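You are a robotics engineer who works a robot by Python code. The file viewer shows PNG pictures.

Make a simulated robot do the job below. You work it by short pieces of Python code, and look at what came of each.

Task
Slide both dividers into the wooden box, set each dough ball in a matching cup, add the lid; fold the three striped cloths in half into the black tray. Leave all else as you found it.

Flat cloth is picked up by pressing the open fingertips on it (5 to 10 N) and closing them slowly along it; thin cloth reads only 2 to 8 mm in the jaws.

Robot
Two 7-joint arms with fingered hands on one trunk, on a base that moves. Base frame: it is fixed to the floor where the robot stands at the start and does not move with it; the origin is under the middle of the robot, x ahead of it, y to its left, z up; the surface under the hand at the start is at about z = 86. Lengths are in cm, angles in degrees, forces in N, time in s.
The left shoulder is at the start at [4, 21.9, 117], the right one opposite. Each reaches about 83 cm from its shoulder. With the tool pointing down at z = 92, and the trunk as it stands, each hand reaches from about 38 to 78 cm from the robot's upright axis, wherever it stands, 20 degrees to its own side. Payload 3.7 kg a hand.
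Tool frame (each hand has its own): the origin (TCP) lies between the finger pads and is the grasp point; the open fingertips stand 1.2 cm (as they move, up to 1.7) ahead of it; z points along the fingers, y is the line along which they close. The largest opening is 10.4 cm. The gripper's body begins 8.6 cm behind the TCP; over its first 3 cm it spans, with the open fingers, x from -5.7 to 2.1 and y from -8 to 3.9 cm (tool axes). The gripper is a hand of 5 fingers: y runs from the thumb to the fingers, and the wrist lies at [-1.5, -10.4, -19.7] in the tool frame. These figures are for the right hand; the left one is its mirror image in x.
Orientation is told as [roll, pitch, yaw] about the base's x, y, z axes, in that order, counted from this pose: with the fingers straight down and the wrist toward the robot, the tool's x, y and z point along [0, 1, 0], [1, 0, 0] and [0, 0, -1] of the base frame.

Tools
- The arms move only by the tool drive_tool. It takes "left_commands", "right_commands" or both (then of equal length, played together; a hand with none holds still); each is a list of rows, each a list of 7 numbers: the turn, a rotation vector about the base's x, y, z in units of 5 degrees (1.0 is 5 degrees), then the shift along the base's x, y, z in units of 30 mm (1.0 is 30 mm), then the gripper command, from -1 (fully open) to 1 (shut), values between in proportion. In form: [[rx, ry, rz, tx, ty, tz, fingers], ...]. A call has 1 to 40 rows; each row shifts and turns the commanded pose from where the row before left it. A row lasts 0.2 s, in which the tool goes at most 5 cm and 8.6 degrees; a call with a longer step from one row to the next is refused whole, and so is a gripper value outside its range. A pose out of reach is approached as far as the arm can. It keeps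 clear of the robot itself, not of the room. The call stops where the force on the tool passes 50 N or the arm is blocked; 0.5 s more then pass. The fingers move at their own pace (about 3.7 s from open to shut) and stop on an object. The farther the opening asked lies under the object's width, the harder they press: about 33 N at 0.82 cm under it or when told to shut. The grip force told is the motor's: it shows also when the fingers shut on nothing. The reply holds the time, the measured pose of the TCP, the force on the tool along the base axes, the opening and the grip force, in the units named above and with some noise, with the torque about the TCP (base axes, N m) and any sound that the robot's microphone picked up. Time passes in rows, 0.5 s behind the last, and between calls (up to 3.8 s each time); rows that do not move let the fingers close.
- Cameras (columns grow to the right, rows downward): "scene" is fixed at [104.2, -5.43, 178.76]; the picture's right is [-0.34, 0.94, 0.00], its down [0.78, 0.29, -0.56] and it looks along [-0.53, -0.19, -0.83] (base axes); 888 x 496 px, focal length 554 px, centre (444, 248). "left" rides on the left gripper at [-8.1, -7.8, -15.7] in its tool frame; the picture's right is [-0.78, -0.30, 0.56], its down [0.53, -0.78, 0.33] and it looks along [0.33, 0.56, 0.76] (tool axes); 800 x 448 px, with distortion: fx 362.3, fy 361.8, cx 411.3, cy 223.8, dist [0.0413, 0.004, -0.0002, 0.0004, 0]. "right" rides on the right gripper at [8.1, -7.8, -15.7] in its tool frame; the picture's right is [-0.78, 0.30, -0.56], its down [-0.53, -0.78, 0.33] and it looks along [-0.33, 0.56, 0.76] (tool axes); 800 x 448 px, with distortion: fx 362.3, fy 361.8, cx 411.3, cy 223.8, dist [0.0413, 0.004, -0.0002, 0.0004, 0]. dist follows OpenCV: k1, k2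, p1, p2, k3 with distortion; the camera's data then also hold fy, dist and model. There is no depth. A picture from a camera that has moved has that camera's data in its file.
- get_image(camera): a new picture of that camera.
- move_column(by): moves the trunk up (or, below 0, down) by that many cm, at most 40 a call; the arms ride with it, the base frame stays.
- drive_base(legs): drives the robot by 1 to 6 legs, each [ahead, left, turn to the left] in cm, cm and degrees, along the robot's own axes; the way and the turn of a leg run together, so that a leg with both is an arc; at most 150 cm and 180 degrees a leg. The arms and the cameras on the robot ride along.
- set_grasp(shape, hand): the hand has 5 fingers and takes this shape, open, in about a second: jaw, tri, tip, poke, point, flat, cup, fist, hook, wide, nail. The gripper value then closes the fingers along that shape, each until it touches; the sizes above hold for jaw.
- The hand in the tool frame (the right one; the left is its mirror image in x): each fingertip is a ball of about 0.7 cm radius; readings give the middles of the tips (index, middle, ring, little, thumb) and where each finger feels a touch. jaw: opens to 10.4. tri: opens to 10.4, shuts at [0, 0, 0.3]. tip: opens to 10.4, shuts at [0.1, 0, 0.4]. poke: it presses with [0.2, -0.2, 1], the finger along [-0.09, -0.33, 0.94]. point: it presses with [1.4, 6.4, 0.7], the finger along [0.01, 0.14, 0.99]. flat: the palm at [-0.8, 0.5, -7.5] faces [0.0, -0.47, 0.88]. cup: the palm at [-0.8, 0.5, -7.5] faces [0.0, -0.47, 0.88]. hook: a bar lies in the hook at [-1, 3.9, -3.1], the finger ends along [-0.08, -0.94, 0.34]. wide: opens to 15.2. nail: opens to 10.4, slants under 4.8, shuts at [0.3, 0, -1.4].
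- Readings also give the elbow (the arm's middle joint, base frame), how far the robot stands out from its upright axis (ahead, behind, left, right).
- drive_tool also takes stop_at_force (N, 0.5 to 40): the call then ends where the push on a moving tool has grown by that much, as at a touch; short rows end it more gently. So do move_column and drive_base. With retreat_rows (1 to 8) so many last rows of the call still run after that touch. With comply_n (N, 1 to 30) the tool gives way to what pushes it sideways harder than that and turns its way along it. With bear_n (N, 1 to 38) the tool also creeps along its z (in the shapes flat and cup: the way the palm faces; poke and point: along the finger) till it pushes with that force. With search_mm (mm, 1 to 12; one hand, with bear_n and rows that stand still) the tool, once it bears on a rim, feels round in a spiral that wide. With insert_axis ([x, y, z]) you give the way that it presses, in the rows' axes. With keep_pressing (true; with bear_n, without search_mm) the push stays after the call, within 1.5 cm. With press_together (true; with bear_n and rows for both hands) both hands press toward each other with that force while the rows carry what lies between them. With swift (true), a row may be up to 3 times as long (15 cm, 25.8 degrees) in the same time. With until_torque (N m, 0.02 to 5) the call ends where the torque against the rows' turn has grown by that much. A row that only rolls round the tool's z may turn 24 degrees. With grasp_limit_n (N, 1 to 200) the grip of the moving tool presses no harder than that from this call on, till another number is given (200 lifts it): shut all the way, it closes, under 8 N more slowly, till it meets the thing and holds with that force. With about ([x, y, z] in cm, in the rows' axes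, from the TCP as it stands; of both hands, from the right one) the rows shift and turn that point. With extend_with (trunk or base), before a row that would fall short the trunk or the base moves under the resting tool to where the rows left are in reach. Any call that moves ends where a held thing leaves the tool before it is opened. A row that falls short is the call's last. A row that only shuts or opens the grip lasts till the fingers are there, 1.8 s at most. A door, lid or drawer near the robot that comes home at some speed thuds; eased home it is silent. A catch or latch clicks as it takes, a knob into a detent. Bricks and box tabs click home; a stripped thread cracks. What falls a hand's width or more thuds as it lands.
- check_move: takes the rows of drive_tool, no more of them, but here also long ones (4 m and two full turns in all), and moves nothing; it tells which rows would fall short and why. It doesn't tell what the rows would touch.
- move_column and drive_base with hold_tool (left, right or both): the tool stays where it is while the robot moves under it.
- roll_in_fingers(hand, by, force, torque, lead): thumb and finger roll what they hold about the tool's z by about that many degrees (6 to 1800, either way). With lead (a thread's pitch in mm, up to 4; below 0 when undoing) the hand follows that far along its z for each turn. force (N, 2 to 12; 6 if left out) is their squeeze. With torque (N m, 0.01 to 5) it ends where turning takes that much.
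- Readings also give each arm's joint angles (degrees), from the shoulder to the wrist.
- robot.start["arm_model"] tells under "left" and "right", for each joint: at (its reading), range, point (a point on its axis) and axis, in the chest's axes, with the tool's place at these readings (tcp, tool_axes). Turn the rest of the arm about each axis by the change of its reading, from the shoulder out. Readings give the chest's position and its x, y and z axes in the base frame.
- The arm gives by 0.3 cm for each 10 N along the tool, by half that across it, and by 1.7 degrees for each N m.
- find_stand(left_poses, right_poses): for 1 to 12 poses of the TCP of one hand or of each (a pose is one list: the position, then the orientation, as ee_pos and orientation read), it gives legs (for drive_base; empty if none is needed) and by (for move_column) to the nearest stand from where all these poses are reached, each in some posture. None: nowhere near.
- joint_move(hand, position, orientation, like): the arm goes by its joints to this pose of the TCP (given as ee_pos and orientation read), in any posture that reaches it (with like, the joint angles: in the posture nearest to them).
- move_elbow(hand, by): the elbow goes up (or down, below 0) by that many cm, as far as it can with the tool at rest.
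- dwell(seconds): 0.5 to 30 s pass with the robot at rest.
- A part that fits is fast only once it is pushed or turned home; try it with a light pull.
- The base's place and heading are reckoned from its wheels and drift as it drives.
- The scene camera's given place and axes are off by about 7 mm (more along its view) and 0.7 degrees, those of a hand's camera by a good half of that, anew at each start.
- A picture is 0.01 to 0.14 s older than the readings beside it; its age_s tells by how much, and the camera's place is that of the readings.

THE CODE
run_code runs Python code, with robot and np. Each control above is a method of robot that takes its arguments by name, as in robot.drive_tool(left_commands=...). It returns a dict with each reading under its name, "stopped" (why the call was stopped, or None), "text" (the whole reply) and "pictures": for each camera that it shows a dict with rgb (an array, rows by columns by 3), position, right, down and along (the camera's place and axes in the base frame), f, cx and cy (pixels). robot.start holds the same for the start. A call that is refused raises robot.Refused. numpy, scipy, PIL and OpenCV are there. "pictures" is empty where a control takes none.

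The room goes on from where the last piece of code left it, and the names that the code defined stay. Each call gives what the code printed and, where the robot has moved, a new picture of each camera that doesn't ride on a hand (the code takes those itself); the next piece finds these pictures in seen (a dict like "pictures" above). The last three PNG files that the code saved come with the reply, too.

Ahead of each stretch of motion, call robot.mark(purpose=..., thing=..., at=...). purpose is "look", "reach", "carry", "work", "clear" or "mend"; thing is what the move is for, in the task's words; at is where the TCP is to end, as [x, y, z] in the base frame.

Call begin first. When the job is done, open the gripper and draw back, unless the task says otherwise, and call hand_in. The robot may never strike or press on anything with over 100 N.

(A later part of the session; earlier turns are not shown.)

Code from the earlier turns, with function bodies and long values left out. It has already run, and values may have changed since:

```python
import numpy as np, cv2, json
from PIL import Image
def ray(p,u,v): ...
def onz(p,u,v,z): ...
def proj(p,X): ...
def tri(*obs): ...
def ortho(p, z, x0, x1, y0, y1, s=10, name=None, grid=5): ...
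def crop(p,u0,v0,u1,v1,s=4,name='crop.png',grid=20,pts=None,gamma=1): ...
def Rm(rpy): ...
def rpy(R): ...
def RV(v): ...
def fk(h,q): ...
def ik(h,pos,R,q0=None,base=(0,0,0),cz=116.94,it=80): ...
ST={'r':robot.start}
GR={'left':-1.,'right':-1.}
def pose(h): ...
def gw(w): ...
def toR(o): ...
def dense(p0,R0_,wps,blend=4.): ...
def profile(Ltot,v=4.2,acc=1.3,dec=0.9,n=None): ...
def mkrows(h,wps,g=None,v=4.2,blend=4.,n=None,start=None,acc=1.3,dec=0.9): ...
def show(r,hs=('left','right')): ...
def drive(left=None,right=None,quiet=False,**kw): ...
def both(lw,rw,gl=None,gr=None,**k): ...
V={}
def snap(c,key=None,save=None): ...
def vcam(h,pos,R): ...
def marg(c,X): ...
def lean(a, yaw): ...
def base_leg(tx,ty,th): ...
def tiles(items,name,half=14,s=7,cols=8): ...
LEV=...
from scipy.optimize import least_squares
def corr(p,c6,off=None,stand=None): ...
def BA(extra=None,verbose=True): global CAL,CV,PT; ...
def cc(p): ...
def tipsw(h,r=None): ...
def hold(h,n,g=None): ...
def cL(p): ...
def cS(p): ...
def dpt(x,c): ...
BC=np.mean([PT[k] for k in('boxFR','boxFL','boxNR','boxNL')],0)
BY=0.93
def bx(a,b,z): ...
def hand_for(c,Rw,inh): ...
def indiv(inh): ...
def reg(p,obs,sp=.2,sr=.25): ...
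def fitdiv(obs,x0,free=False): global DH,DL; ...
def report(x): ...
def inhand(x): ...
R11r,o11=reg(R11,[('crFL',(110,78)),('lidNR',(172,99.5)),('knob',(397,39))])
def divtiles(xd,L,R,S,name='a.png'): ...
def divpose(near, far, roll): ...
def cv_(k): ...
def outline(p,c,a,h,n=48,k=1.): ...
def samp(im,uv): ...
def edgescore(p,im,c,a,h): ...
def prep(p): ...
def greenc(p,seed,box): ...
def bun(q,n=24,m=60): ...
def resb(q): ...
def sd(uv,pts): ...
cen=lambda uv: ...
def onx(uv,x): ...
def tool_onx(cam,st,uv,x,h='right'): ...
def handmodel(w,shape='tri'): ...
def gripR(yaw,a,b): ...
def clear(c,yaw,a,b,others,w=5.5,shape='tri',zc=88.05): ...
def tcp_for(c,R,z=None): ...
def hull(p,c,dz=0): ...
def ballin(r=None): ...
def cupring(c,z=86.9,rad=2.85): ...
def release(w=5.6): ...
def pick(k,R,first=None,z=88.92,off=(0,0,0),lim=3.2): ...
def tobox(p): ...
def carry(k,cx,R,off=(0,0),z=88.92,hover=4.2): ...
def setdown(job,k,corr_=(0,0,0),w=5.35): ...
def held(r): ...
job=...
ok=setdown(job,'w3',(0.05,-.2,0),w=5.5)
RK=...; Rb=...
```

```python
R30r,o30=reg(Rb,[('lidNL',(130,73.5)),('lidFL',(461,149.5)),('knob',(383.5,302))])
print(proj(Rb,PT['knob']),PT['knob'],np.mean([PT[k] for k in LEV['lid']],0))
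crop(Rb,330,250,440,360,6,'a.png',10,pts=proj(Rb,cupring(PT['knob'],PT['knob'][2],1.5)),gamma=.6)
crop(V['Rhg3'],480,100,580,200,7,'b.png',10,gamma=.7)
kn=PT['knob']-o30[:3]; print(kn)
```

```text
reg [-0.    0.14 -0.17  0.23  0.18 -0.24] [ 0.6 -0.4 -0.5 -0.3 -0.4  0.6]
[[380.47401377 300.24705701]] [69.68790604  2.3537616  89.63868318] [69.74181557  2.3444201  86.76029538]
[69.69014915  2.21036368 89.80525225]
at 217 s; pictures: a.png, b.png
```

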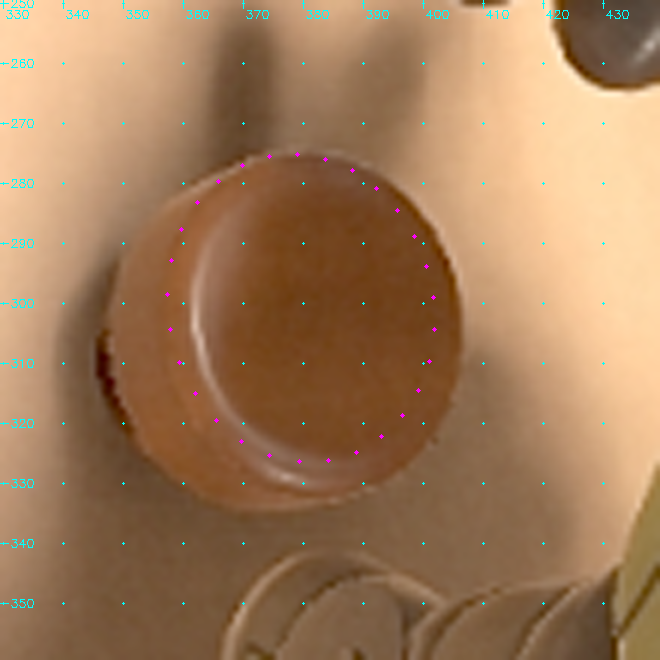

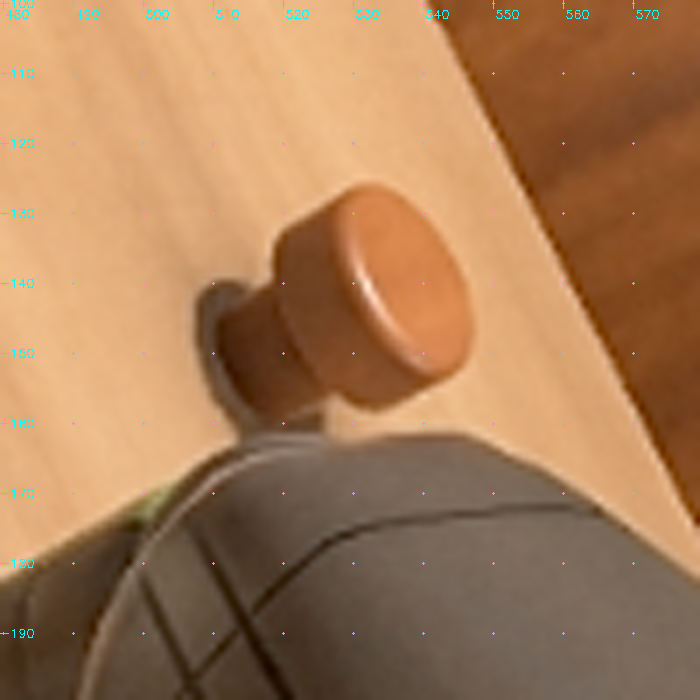

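```python
pk=np.array([69.72,2.22,89.35])
r=drive(right=mkrows('right',[(pk,RK)],v=2)+hold('right',1,1.0),grasp_limit_n=25); print(r['right_fingertips'])
pgrip,Rgrip=pose('right')
if r['right_grasp_force']>15 and r['right_finger_gap']>2:
    robot.mark(purpose="carry",thing="lid",at=[42.3,4.3,95.5])
    r=drive(right=mkrows('right',[(pgrip+[0,0,8],None)],v=2,acc=.4,dec=.6)); print(r['right_fingertips'])
Rb=cc(snap('right','R31','r.png')); Lb=cL(snap('left','L31','l.png')); Sb=cS(snap('scene','S31'))
```

```text
t=220.0 stopped=None base=[9.21, -17.7, 24.5] cz=122.03
 right: [69.62, 2.35, 89.4] [-0.1, -0.1, 60.4] F=[-1.3, 0.5, 0.4] M=[-0.01, 0.05, 0.09] gap=2.33 gf=24.8 q=[69, 24, -78, 68, 65, -49, 10] el=[52.6, -33.99, 111.89]
 right_touch: [[0.74, 1.59, 0.37], [-0.94, 1.57, 0.38], None, None, [-0.11, -1.73, 0.27]]
[[0.86, 1.77, 0.35], [-0.92, 1.95, 0.27], [-2.49, -0.7, -5.97], [-3.67, -0.75, -6.75], [-0.08, -2.11, 0.3]]
t=221.9 stopped=None base=[9.21, -17.7, 24.5] cz=121.95
 right: [69.74, 2.26, 97.38] [0.0, 0.0, 60.3] F=[0.0, -0.1, -5.6] M=[0.01, 0.02, 0.02] gap=2.24 gf=24.6 q=[77, 26, -76, 73, 69, -57, 12] el=[53.71, -34.69, 115.79]
 right_touch: [[0.58, 1.51, 0.44], [-0.93, 1.62, 0.34], None, None, [-0.03, -1.62, 0.3]]
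[[0.88, 1.91, 0.4], [-0.99, 2.0, 0.44], [-2.55, -0.35, -6.5], [-3.68, -0.54, -7.09], [-0.08, -2.11, 0.3]]
at 222 s; pictures: scene, r.png, l.png
```

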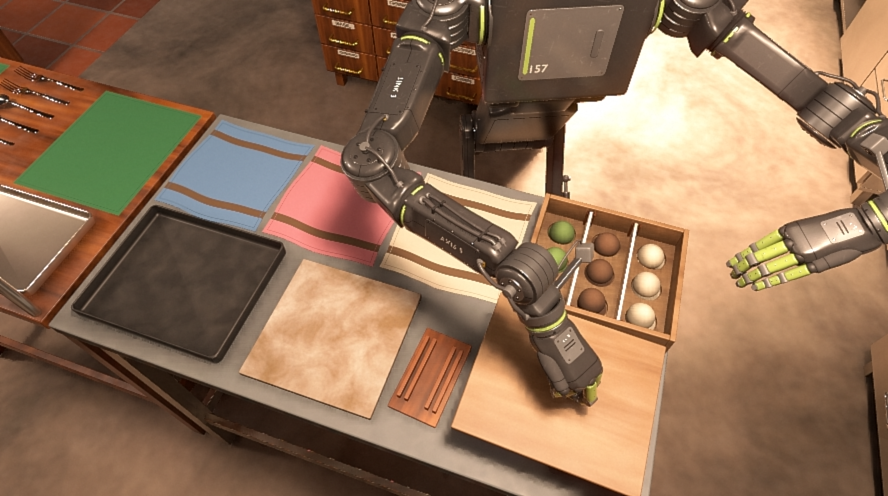

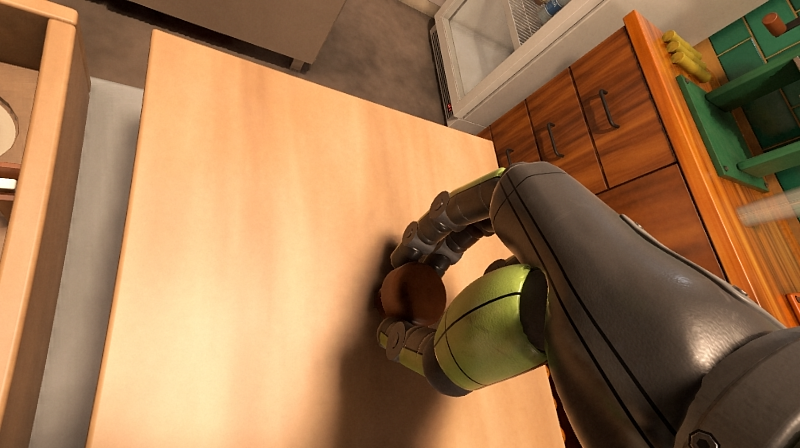

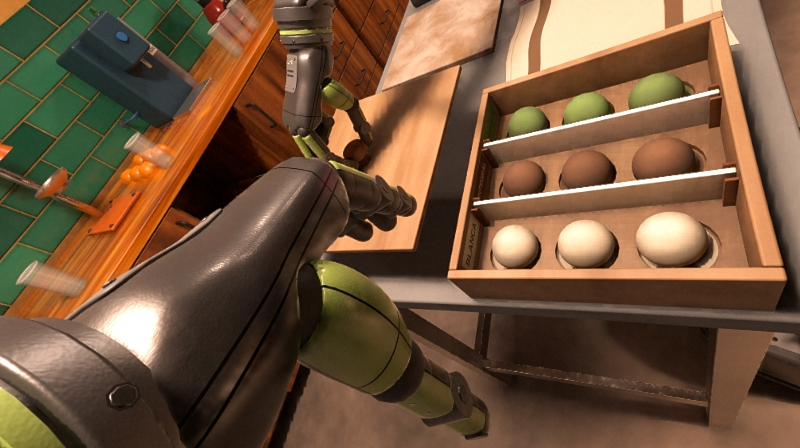

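```python
LL,LW=24.72,28.32
LC={'NR':(-1,-1),'NL':(-1,1),'FR':(1,-1),'FL':(1,1)}
def lpt(x,k): return x[:3]+RV(x[3:6])@[LC[k][0]*LL/2,LC[k][1]*LW/2,0]
def fitlid(obs,x0):
    s=least_squares(lambda x:np.concatenate([(proj(p,lpt(x,k))[0]-uv) for p,k,uv in obs]),np.array(x0,float)); print('res',s.fun.round(1)); return s.x
print(np.linalg.norm(PT['lidFR']-PT['lidNR']),np.linalg.norm(PT['lidNL']-PT['lidNR']),np.linalg.norm(PT['lidFL']-PT['lidNL']),np.linalg.norm(PT['lidFL']-PT['lidFR']))
Rbr=corr(Rb,np.zeros(6),o30)
xl=fitlid([(Sb,'FR',(452.5,427)),(Sb,'NL',(666,345.5)),(Lb,'NR',(460.5,66)),(Lb,'NL',(414,248)),(Rbr,'NL',(153,28.5)),(Rbr,'FL',(494,141))],[69.7,2.3,94.8,0,0,1.7])
print(xl.round(2))
def lidtiles(x,cams,name='a.png'):
    tiles([(n+k,p,proj(p,lpt(x,k))[0]) for n,p in cams for k in LC],name,half=15,s=10,cols=4)
lidtiles(xl,[('S',Sb),('L',Lb),('R',Rbr)])
```

```text
24.808864998670515 28.487289679506326 24.693774423637088 28.240874451540325
res [-1.3 -0.8 -1.1  1.5 -0.3  0.4 -2.6  0.3 -1.   0.3 -0.7 -0.8]
[ 6.986e+01  2.250e+00  9.460e+01 -4.700e-01  1.000e-02 -9.400e-01]
at 222 s; pictures: a.png
```

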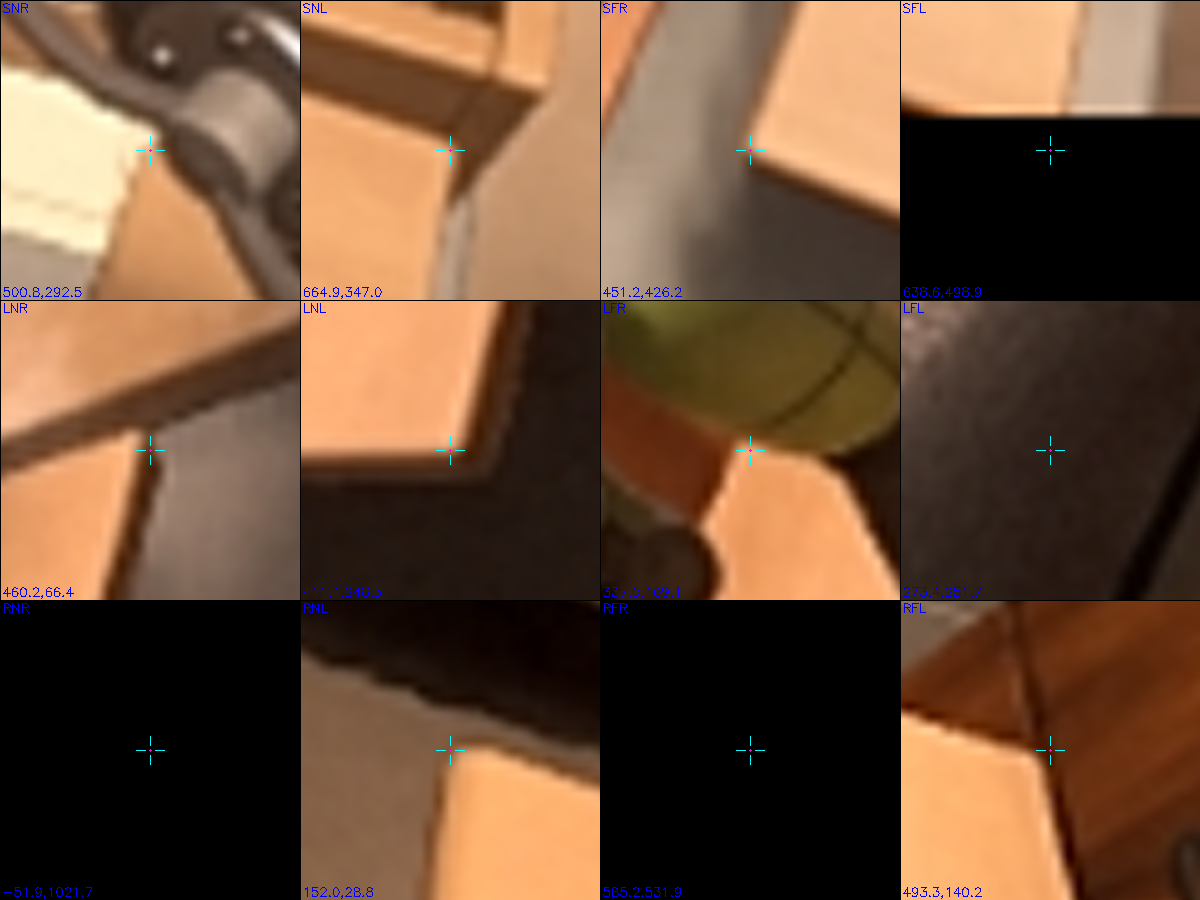

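```python
LI=inhand(xl)
ph,Rh=hand_for(np.r_[BC[:2],93.3],RV([0,0,BY]),LI); print(ph,rpy(Rh))
rows=mkrows('right',[(ph+[3,0,1.4],Rh),(ph,Rh)],v=3,acc=.5,dec=.4,blend=2)
print(robot.check_move(right_commands=rows)['text'][:60])
r=drive(right=rows+hold('right',1))
Rb=cc(snap('right','R32','r.png')); Lb=cL(snap('left','L32','l.png')); Sb=cS(snap('scene','S32'))
xl=indiv(LI); print(xl.round(2)); lidtiles(xl,[('S',Sb),('L',Lb),('R',Rb)])
```

```text
[42.20507409  4.35661679 96.07824935] [ 0.21696495 -0.41583135 62.16539994]
every row is in reach
right fingertips at the last pose, as 
t=225.4 stopped=None base=[9.21, -17.7, 24.5] cz=121.89
 right: [42.13, 4.33, 96.09] [0.3, -0.4, 61.7] F=[0.1, 0.0, -5.5] M=[-0.02, 0.04, 0.03] gap=2.24 gf=25.1 q=[72, 20, -85, 120, 41, -79, 62] el=[52.6, -31.4, 112.4]
 right_touch: [[0.56, 1.52, 0.39], [-0.87, 1.65, 0.42], None, None, [-0.12, -1.59, 0.32]]
[4.225e+01 4.340e+00 9.331e+01 3.000e-02 8.000e-02 4.700e-01]
at 225 s; pictures: scene, r.png, l.png, a.png
```

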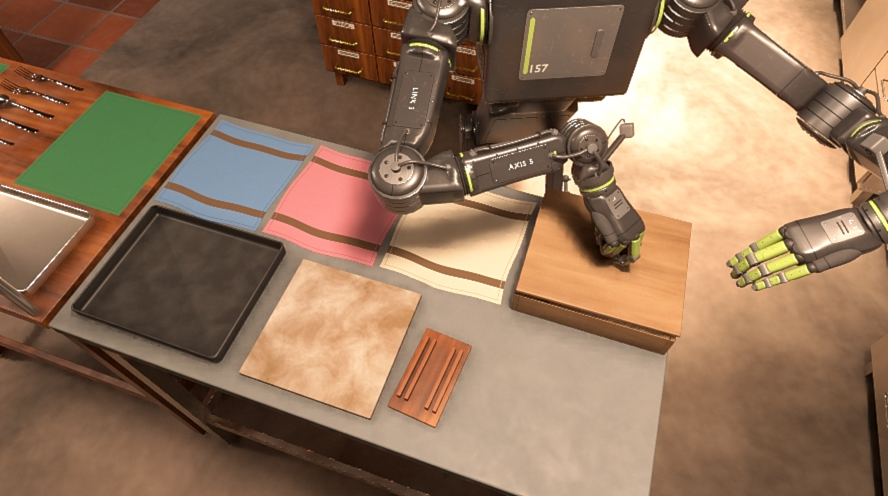

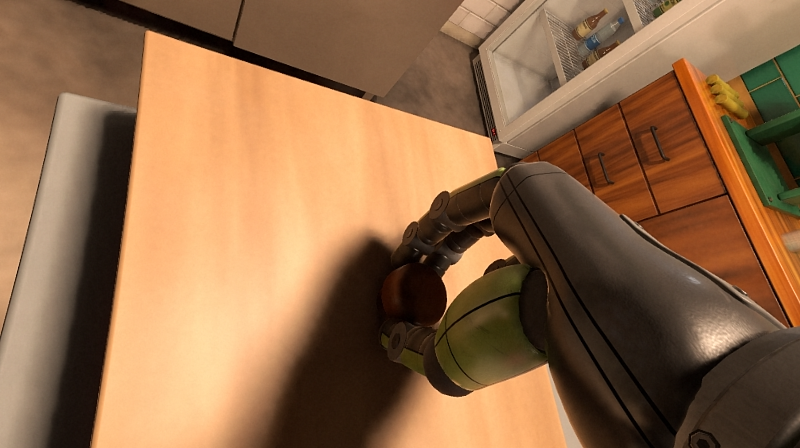

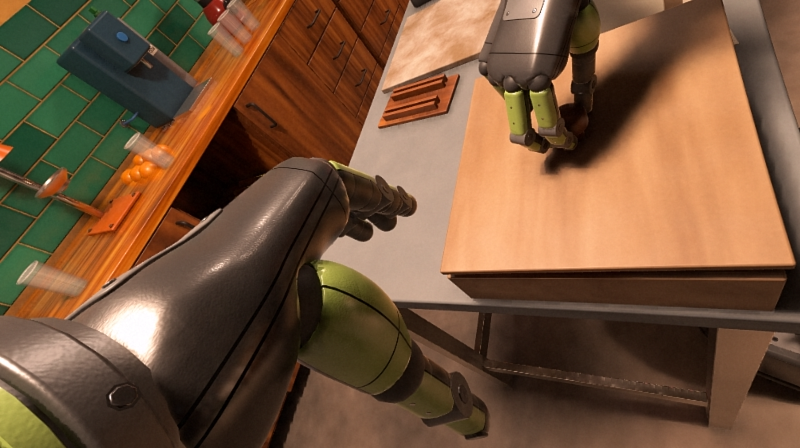

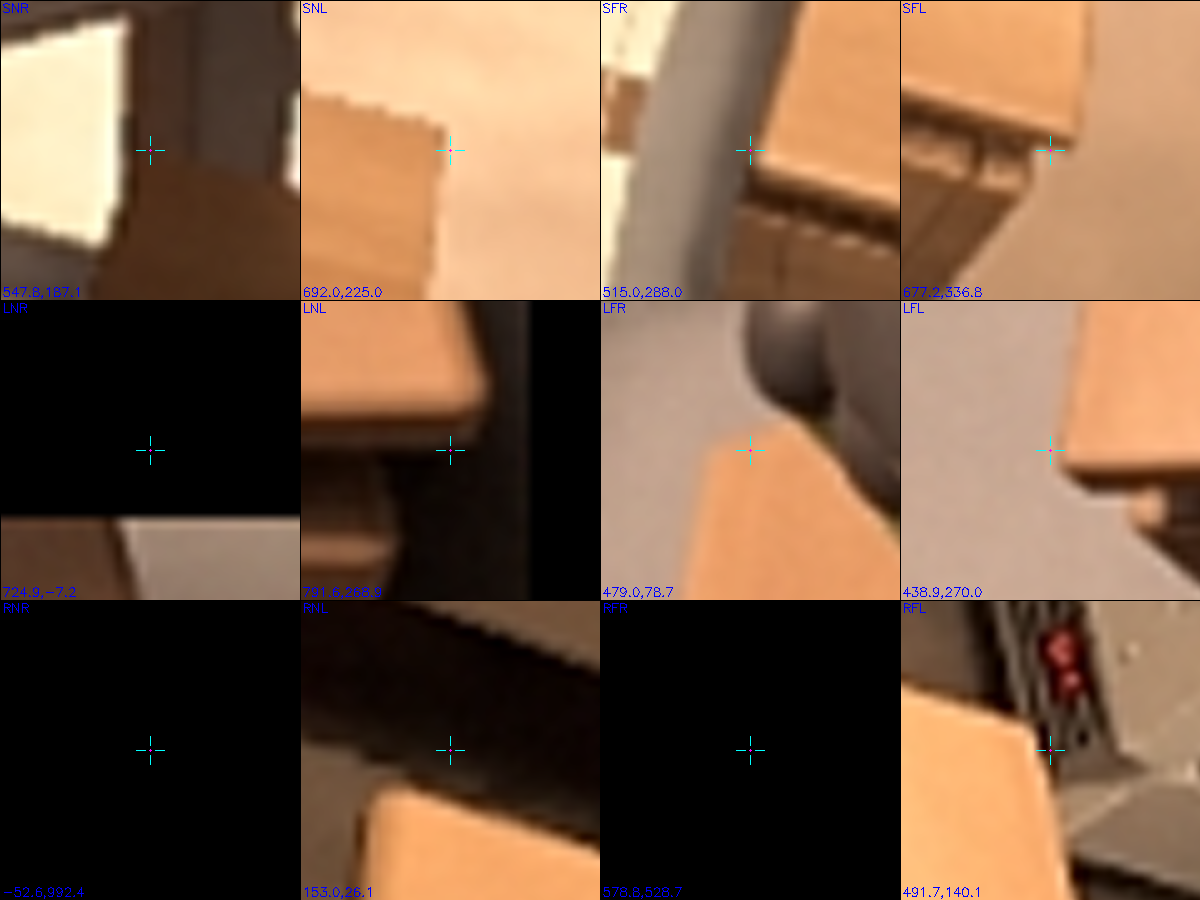

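```python
xl=fitlid([(Sb,'NR',(546.3,187.3)),(Sb,'NL',(691.7,222.6)),(Sb,'FR',(515.5,289.5)),(Sb,'FL',(679.8,335.2)),(Lb,'NL',(796.5,265.5)),(Lb,'FR',(474.8,78.6)),(Lb,'FL',(440,272.3))],xl)
print(xl.round(2),BC)
xbx=fitlid([(Sb,'NR',(545.7,194.2)),(Sb,'NL',(688.3,230.8)),(Sb,'FR',(513.8,294.3)),(Sb,'FL',(674.8,341)),(Lb,'NL',(787,279.5)),(Lb,'FR',(481.5,90)),(Lb,'FL',(446.5,278))],xl); print(xbx.round(2))
```

```text
res [ 0.3 -0.1 -0.6  0.9  0.9 -0.4 -0.2  0.5  0.2 -0.4  0.2  0.4 -0.4 -0.2]
[42.32  4.4  93.55 -0.44 -0.1   1.68] [42.32744069  4.36986628 91.51198666]
res [-0.1 -0.1 -0.4 -0.4  0.7 -0.   0.1  0.1 -0.2  0.   0.3 -0.1 -0.   0. ]
[42.37  4.39 91.5   0.17 -0.37  1.1 ]
at 225 s; pictures: none, as the robot has not moved
```

```python
LI=inhand(xl)
w1=hand_for(np.array([42.36,4.38,93.1]),RV([0,0,1.05]),LI); w2=hand_for(np.array([42.36,4.38,91.5]),RV([0,0,1.05]),LI)
robot.mark(purpose="work",thing="lid",at=(w2[0]+[0,0,.6]).round(1).tolist())
r=drive(right=mkrows('right',[w1,w2],v=.3,acc=.2,dec=.3,blend=.15),stop_at_force=9)
Lb=cL(snap('left','L33','l.png')); Sb=cS(snap('scene','S33'))
xl=indiv(LI); print(xl.round(2)); lidtiles(xl,[('S',Sb),('L',Lb)])
```

```text
t=227.5 stopped=stopped in row 8 (right hand): the force on the tool changed by as much as was asked; the commanded pose now lies on the row's line, as far along as the tool got base=[9.21, -17.7, 24.5] cz=121.89
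 right: [42.2, 4.39, 94.93] [0.4, -1.0, 61.2] F=[0.8, 0.4, -3.9] M=[-0.02, 0.09, 0.05] gap=2.24 gf=24.7 q=[70, 20, -86, 120, 39, -78, 63] el=[52.31, -31.72, 111.61]
 right_touch: [[0.64, 1.48, 0.44], [-0.81, 1.65, 0.47], None, None, [-0.18, -1.62, 0.35]]
[42.4   4.48 92.39  0.13 -0.31  1.18]
at 227 s; pictures: scene, l.png, a.png
```

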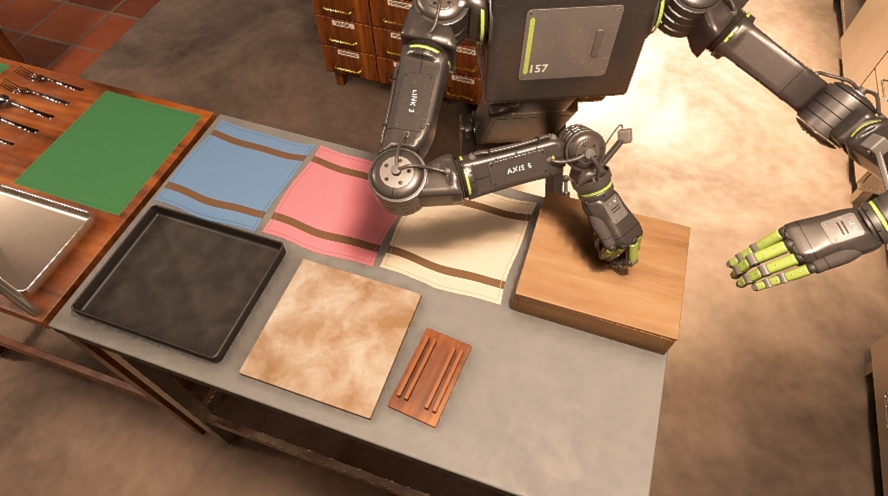

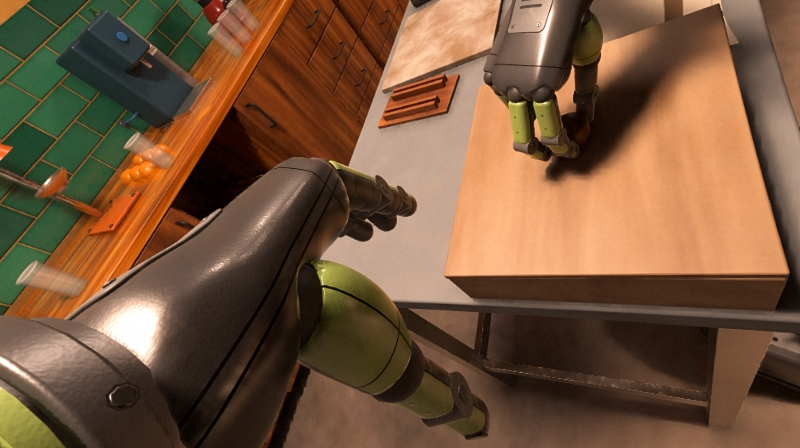

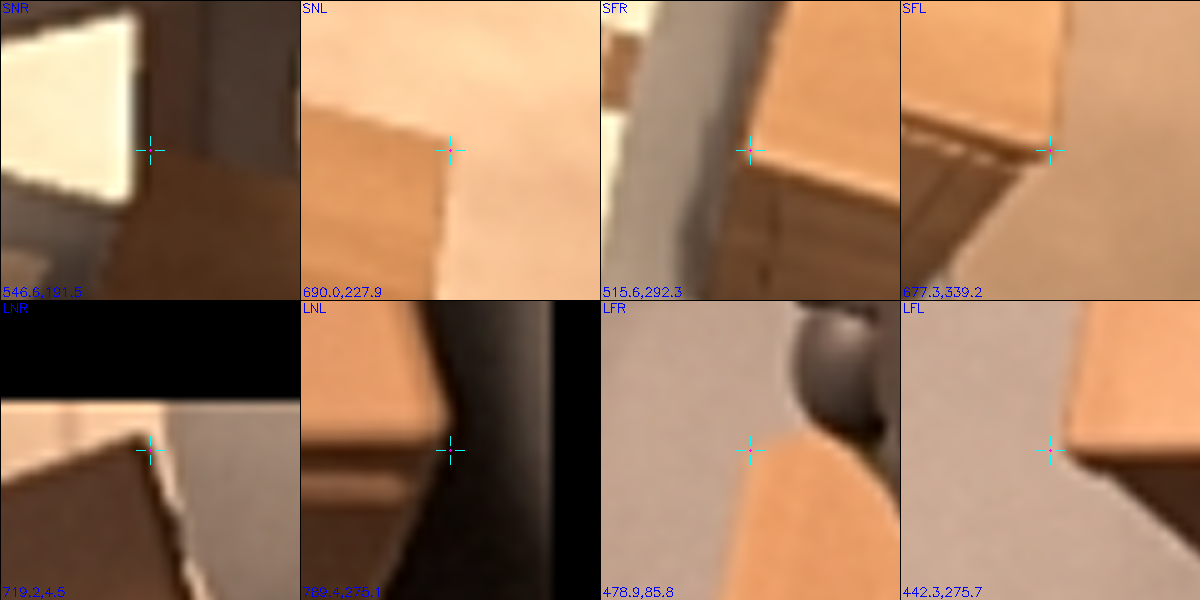

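```python
r=drive(right=hold('right',5),bear_n=10)
print([l for l in r['text'].split('\n') if 'sound' in l or 'bear' in l or 'press' in l])
Lb=cL(snap('left','L34')); Sb=cS(snap('scene','S34'))
xl=indiv(LI); print(xl.round(2)); crop(Lb,430,240,800,320,4,'a.png',20,gamma=.6); crop(Sb,505,280,690,360,8,'b.png',10,gamma=.6)
```

```text
t=228.6 stopped=None base=[9.21, -17.7, 24.5] cz=121.92
 right: [42.23, 4.41, 94.89] [0.4, -1.2, 61.2] F=[0.5, -0.4, 4.0] M=[-0.04, 0.08, 0.01] gap=2.22 gf=25.0 q=[70, 20, -86, 120, 38, -78, 63] el=[52.3, -31.69, 111.5]
 left_mean force: [-0.53, 0.03, -0.08]
 right_mean force: [0.32, 0.04, 2.68]
 right_touch: [[0.71, 1.54, 0.48], [-0.81, 1.63, 0.38], None, None, [-0.05, -1.54, 0.38]]
[]
[42.43  4.51 92.35  0.31 -0.4   1.18]
at 229 s; pictures: scene, a.png, b.png
```

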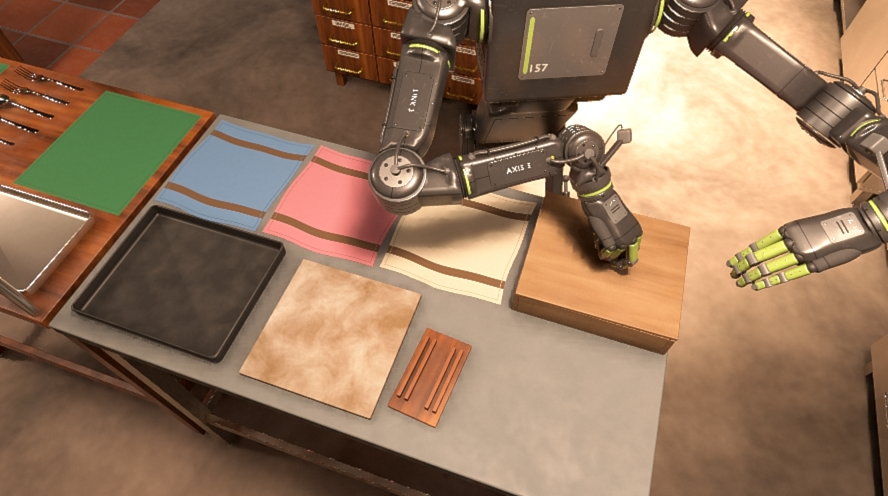

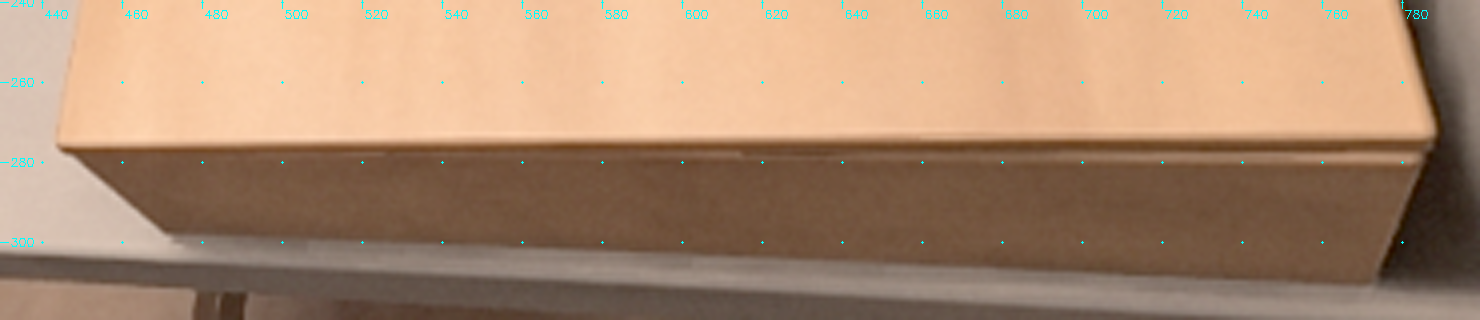

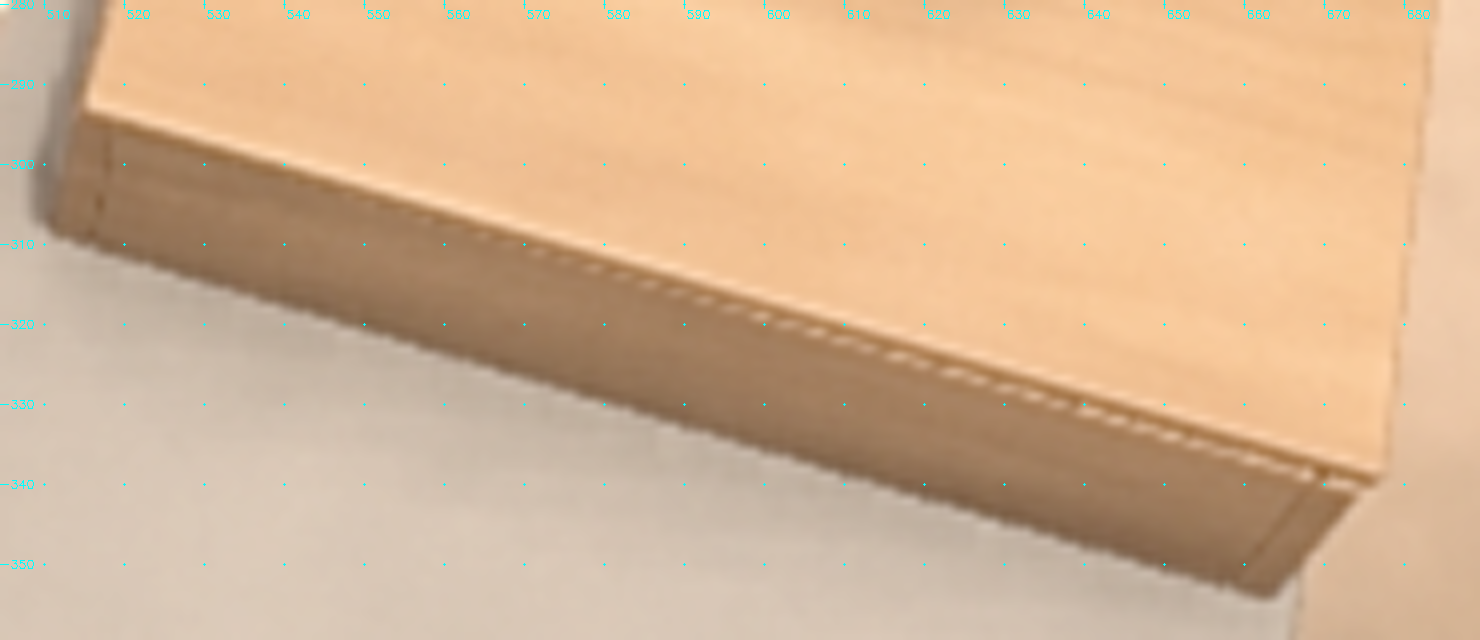

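```python
lidtiles(xl,[('S',Sb),('L',Lb)])
xl2=fitlid([(Sb,'NR',(546,191.5)),(Sb,'NL',(690,226.7)),(Sb,'FR',(515.2,292.7)),(Sb,'FL',(677.7,338.5)),(Lb,'NL',(789.3,273.7)),(Lb,'FR',(478.5,85.5)),(Lb,'FL',(443.3,275.7)),(Lb,'NR',(718.7,3))],xl)
print(xl2.round(2),[ (k,(lpt(xl2,k)-lpt(xbx,k)).round(2).tolist()) for k in LC])
crop(V['R3'],120,120,220,200,10,'b.png',10,gamma=.6)
crop(V['R11'],380,170,480,250,10,'c.png',10,gamma=.6)
R3c=cv_('R3')
```

```text
res [ 0.2 -0.3 -0.3  0.8  0.2 -0.3 -0.5  0.6  0.5 -0.2  0.1  0.2 -0.6 -0.
 -0.2  0.1]
[ 4.241e+01  4.430e+00  9.244e+01  3.000e-02 -9.000e-02  1.320e+00] [('NR', [0.09, 0.0, 1.03]), ('NL', [-0.01, 0.0, 0.96]), ('FR', [0.09, 0.1, 0.91]), ('FL', [-0.01, 0.09, 0.84])]
at 229 s; pictures: a.png, b.png, c.png
```

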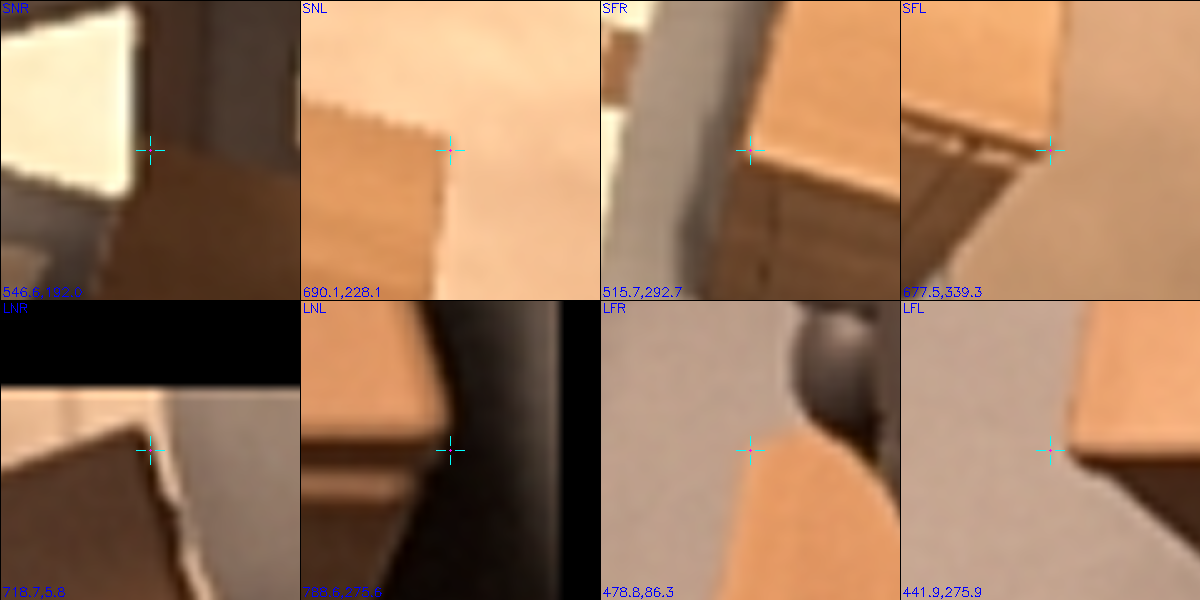

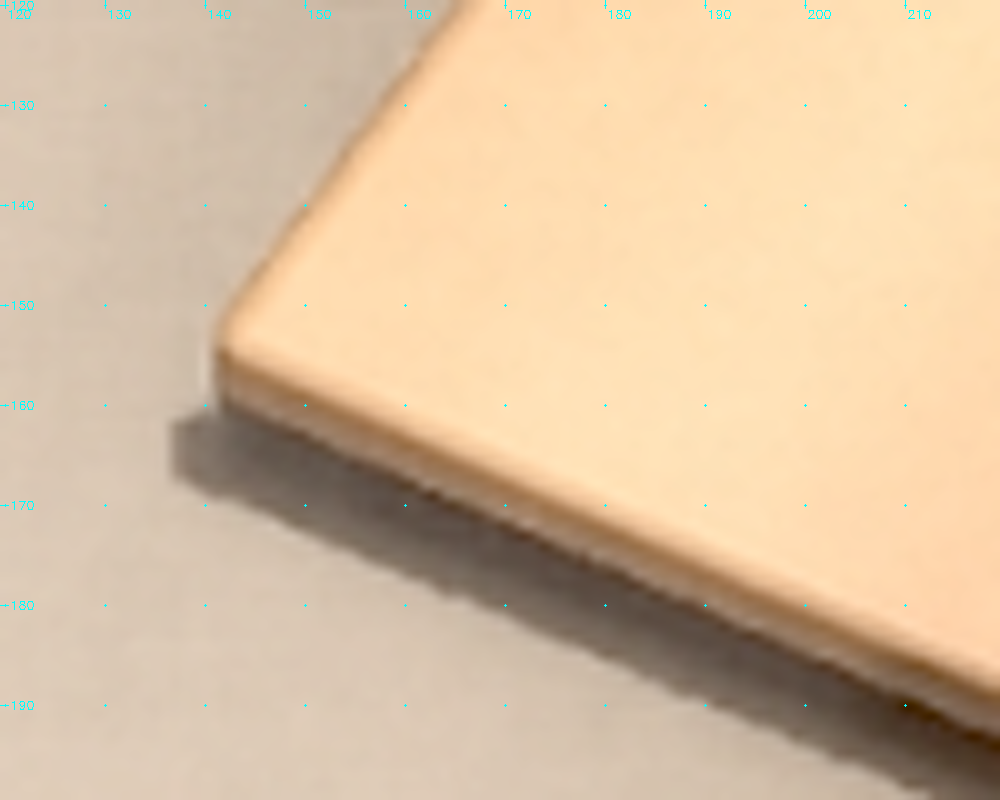

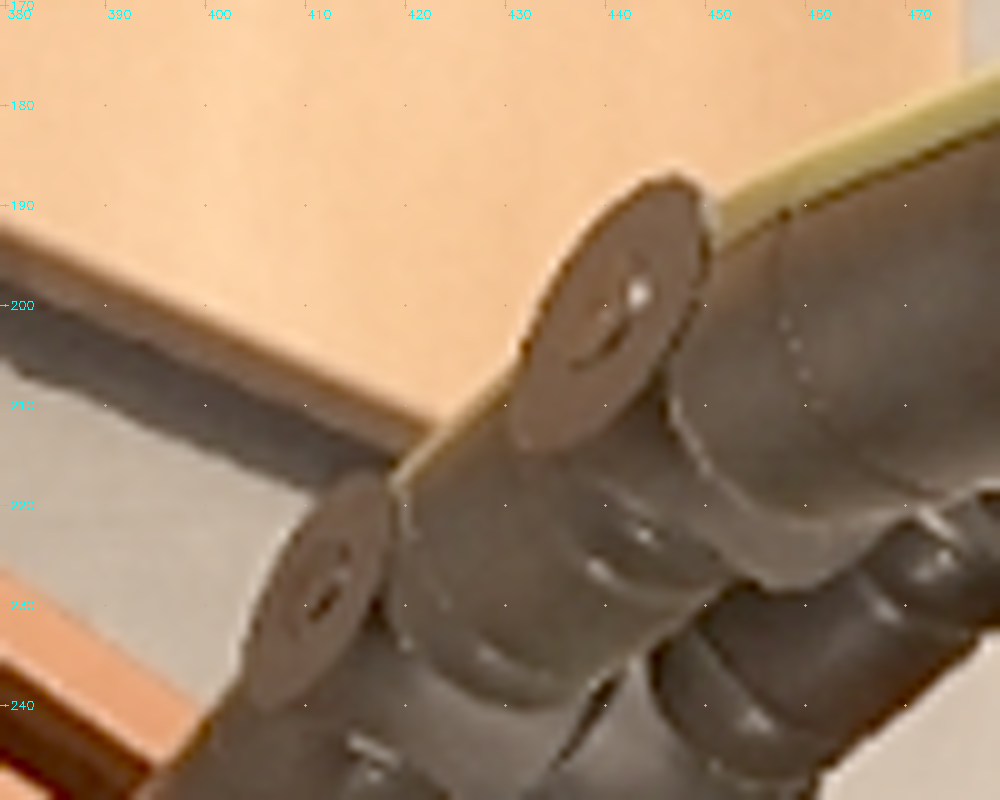

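```python
print([proj(R3c,PT['lidNR']-[0,0,d])[0].round(1) for d in(0,.4,.6,.8,1.0,1.2)])
R11c=corr(cc(V['R11']),np.zeros(6),o11); R1c=cv_('R1')
def edgeview(p,name_pts,half=22,s=10):
    u,v=proj(p,name_pts[0])[0]; u0,v0=int(u-half),int(v-half)
    return crop(p,u0,v0,u0+2*half,v0+2*half,s,'tmp.png',0,pts=proj(p,name_pts),gamma=.6)
ims=[edgeview(p,np.array([PT['lidNR']-[0,0,d] for d in(0,.4,.8,1.2)])) for p in(R3c,R11c,R1c)]
ims2=[edgeview(p,np.array([lpt(xl2,k)-[0,0,d] for d in(0,.4,.8,1.2)])+sh) for p,k,sh in((Lb,'FL',0),(Lb,'NL',[2,0,0]),(Sb,'FL',0))]
Image.fromarray(np.vstack([np.hstack([cv2.resize(i,(440,440)) for i in ims]),np.hstack([cv2.resize(i,(440,440)) for i in ims2])])).save('a.png')
import os; os.remove('tmp.png')
```

```text
[array([141.4, 154.6]), array([141.4, 157.7]), array([141.4, 159.3]), array([141.4, 160.8]), array([141.4, 162.3]), array([141.4, 163.8])]
at 229 s; pictures: a.png
```

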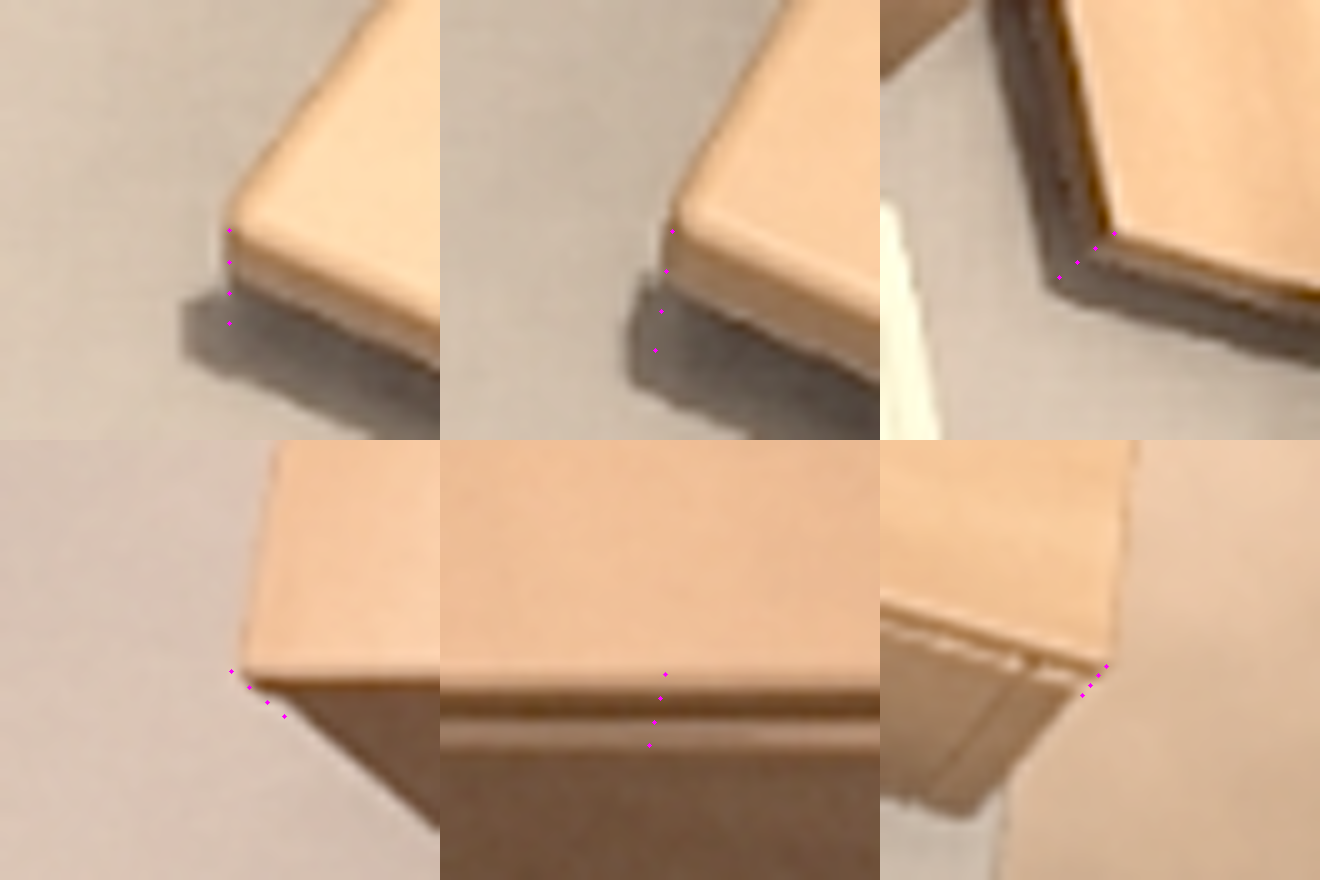

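```python
rows=[[0,0,-.15/5,0,-.05/3,0,1.] for _ in range(4)]+hold('right',2)
r=drive(right=rows,bear_n=8)
Lb=cL(snap('left','L35')); Sb=cS(snap('scene','S35'))
xl=indiv(LI); print(xl.round(2)); crop(Lb,430,240,800,320,4,'a.png',20,gamma=.6); crop(Sb,505,280,690,360,8,'b.png',10,gamma=.6)
lidtiles(xl2,[('S',Sb),('L',Lb)],'c.png')
```

```text
t=230.0 stopped=None base=[9.22, -17.7, 24.5] cz=121.92
 right: [42.19, 4.29, 94.92] [0.4, -1.2, 60.7] F=[1.5, 2.6, 2.3] M=[0.01, 0.06, 0.05] gap=2.2 gf=24.7 q=[70, 20, -85, 120, 38, -79, 64] el=[52.3, -31.69, 111.5]
 left_mean force: [-0.43, 0.0, 0.01]
 right_mean force: [1.33, 2.47, 2.47]
 right_touch: [[0.67, 1.56, 0.43], [-0.71, 1.72, 0.43], None, None, [-0.12, -1.6, 0.26]]
[42.39  4.39 92.38  0.31 -0.4   0.68]
at 230 s; pictures: scene, a.png, b.png, c.png
```

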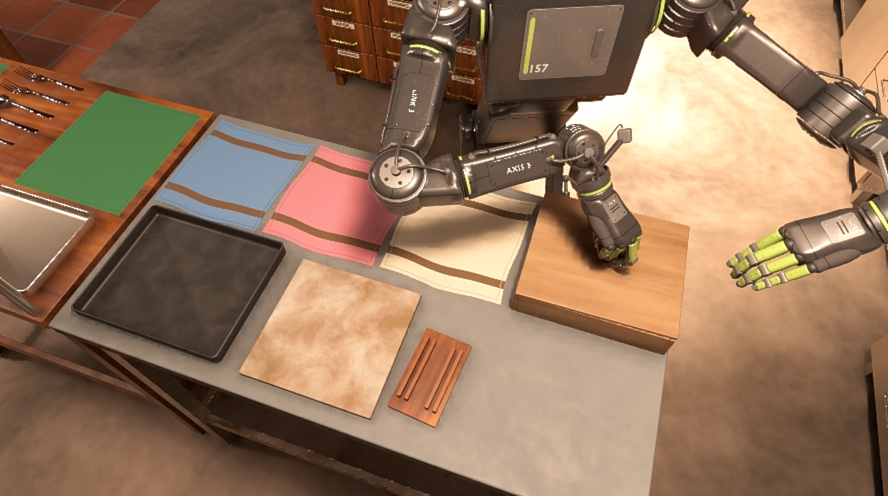

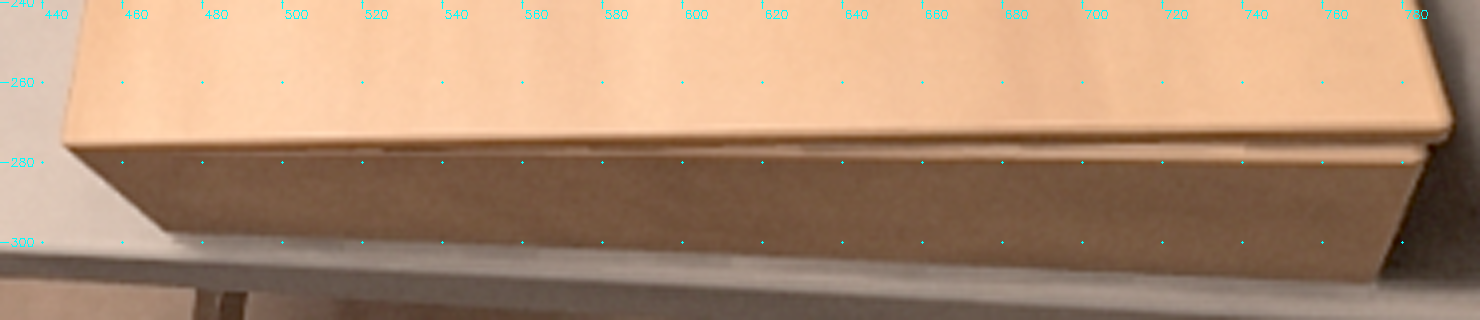

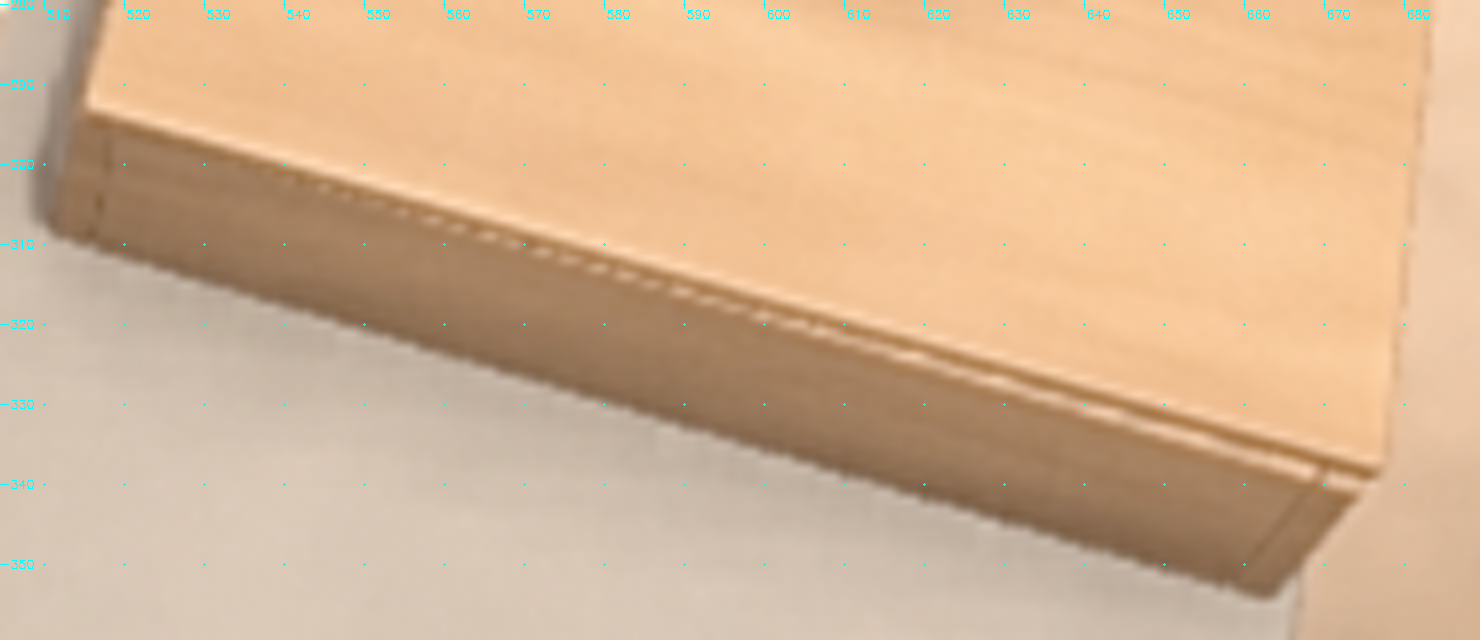

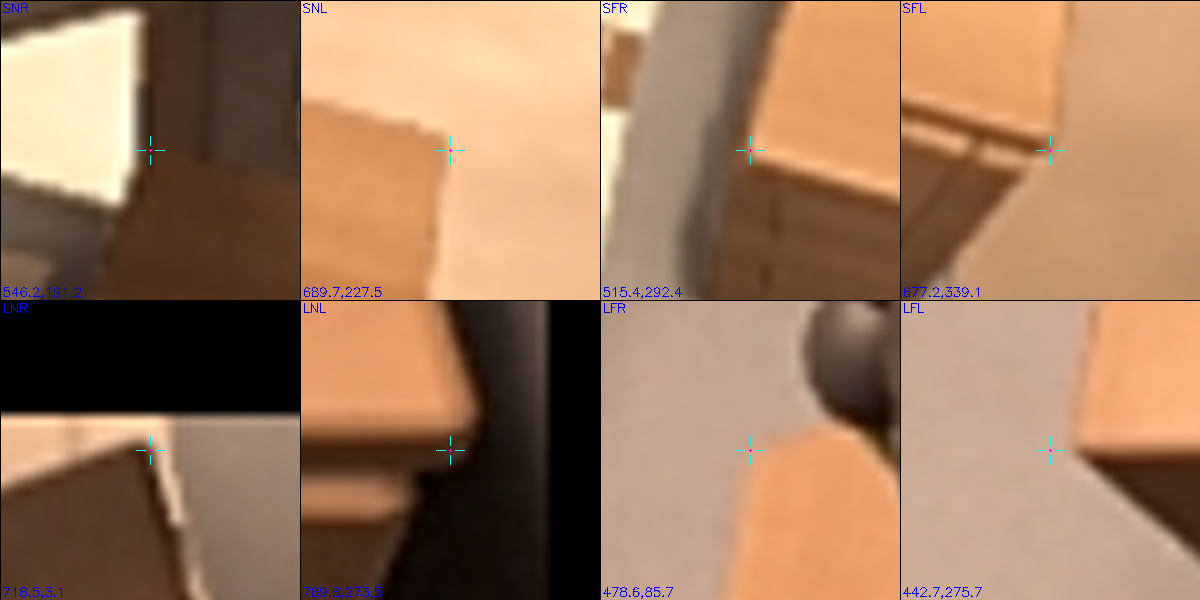

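```python
xl3=fitlid([(Sb,'NR',(546,191.5)),(Sb,'NL',(689.6,226)),(Sb,'FR',(515.3,292.7)),(Sb,'FL',(677.4,337.7)),(Lb,'NL',(792.7,271)),(Lb,'FR',(478.5,85.3)),(Lb,'FL',(445,275.3)),(Lb,'NR',(718.5,2))],xl)
print(xl3.round(2),[ (k,(lpt(xl3,k)-lpt(xbx,k)).round(2).tolist()) for k in LC])
crop(Lb,740,240,800,320,12,'a.png',10,gamma=.6,pts=proj(Lb,[PT['boxNL']])); crop(Lb,690,0,750,60,12,'b.png',10,gamma=.6,pts=proj(Lb,[PT['boxNR'],PT['crNL']]))
```

```text
res [-0.5 -0.5 -0.6  0.5  0.  -0.3 -0.3  0.5  0.4  0.   0.2  0.3 -0.9  0.2
 -0.  -0. ]
[ 4.233e+01  4.340e+00  9.244e+01  7.000e-02 -2.000e-02  1.630e+00] [('NR', [0.09, -0.15, 1.04]), ('NL', [-0.17, -0.16, 0.99]), ('FR', [0.08, 0.08, 0.89]), ('FL', [-0.18, 0.07, 0.84])]
at 230 s; pictures: a.png, b.png
```

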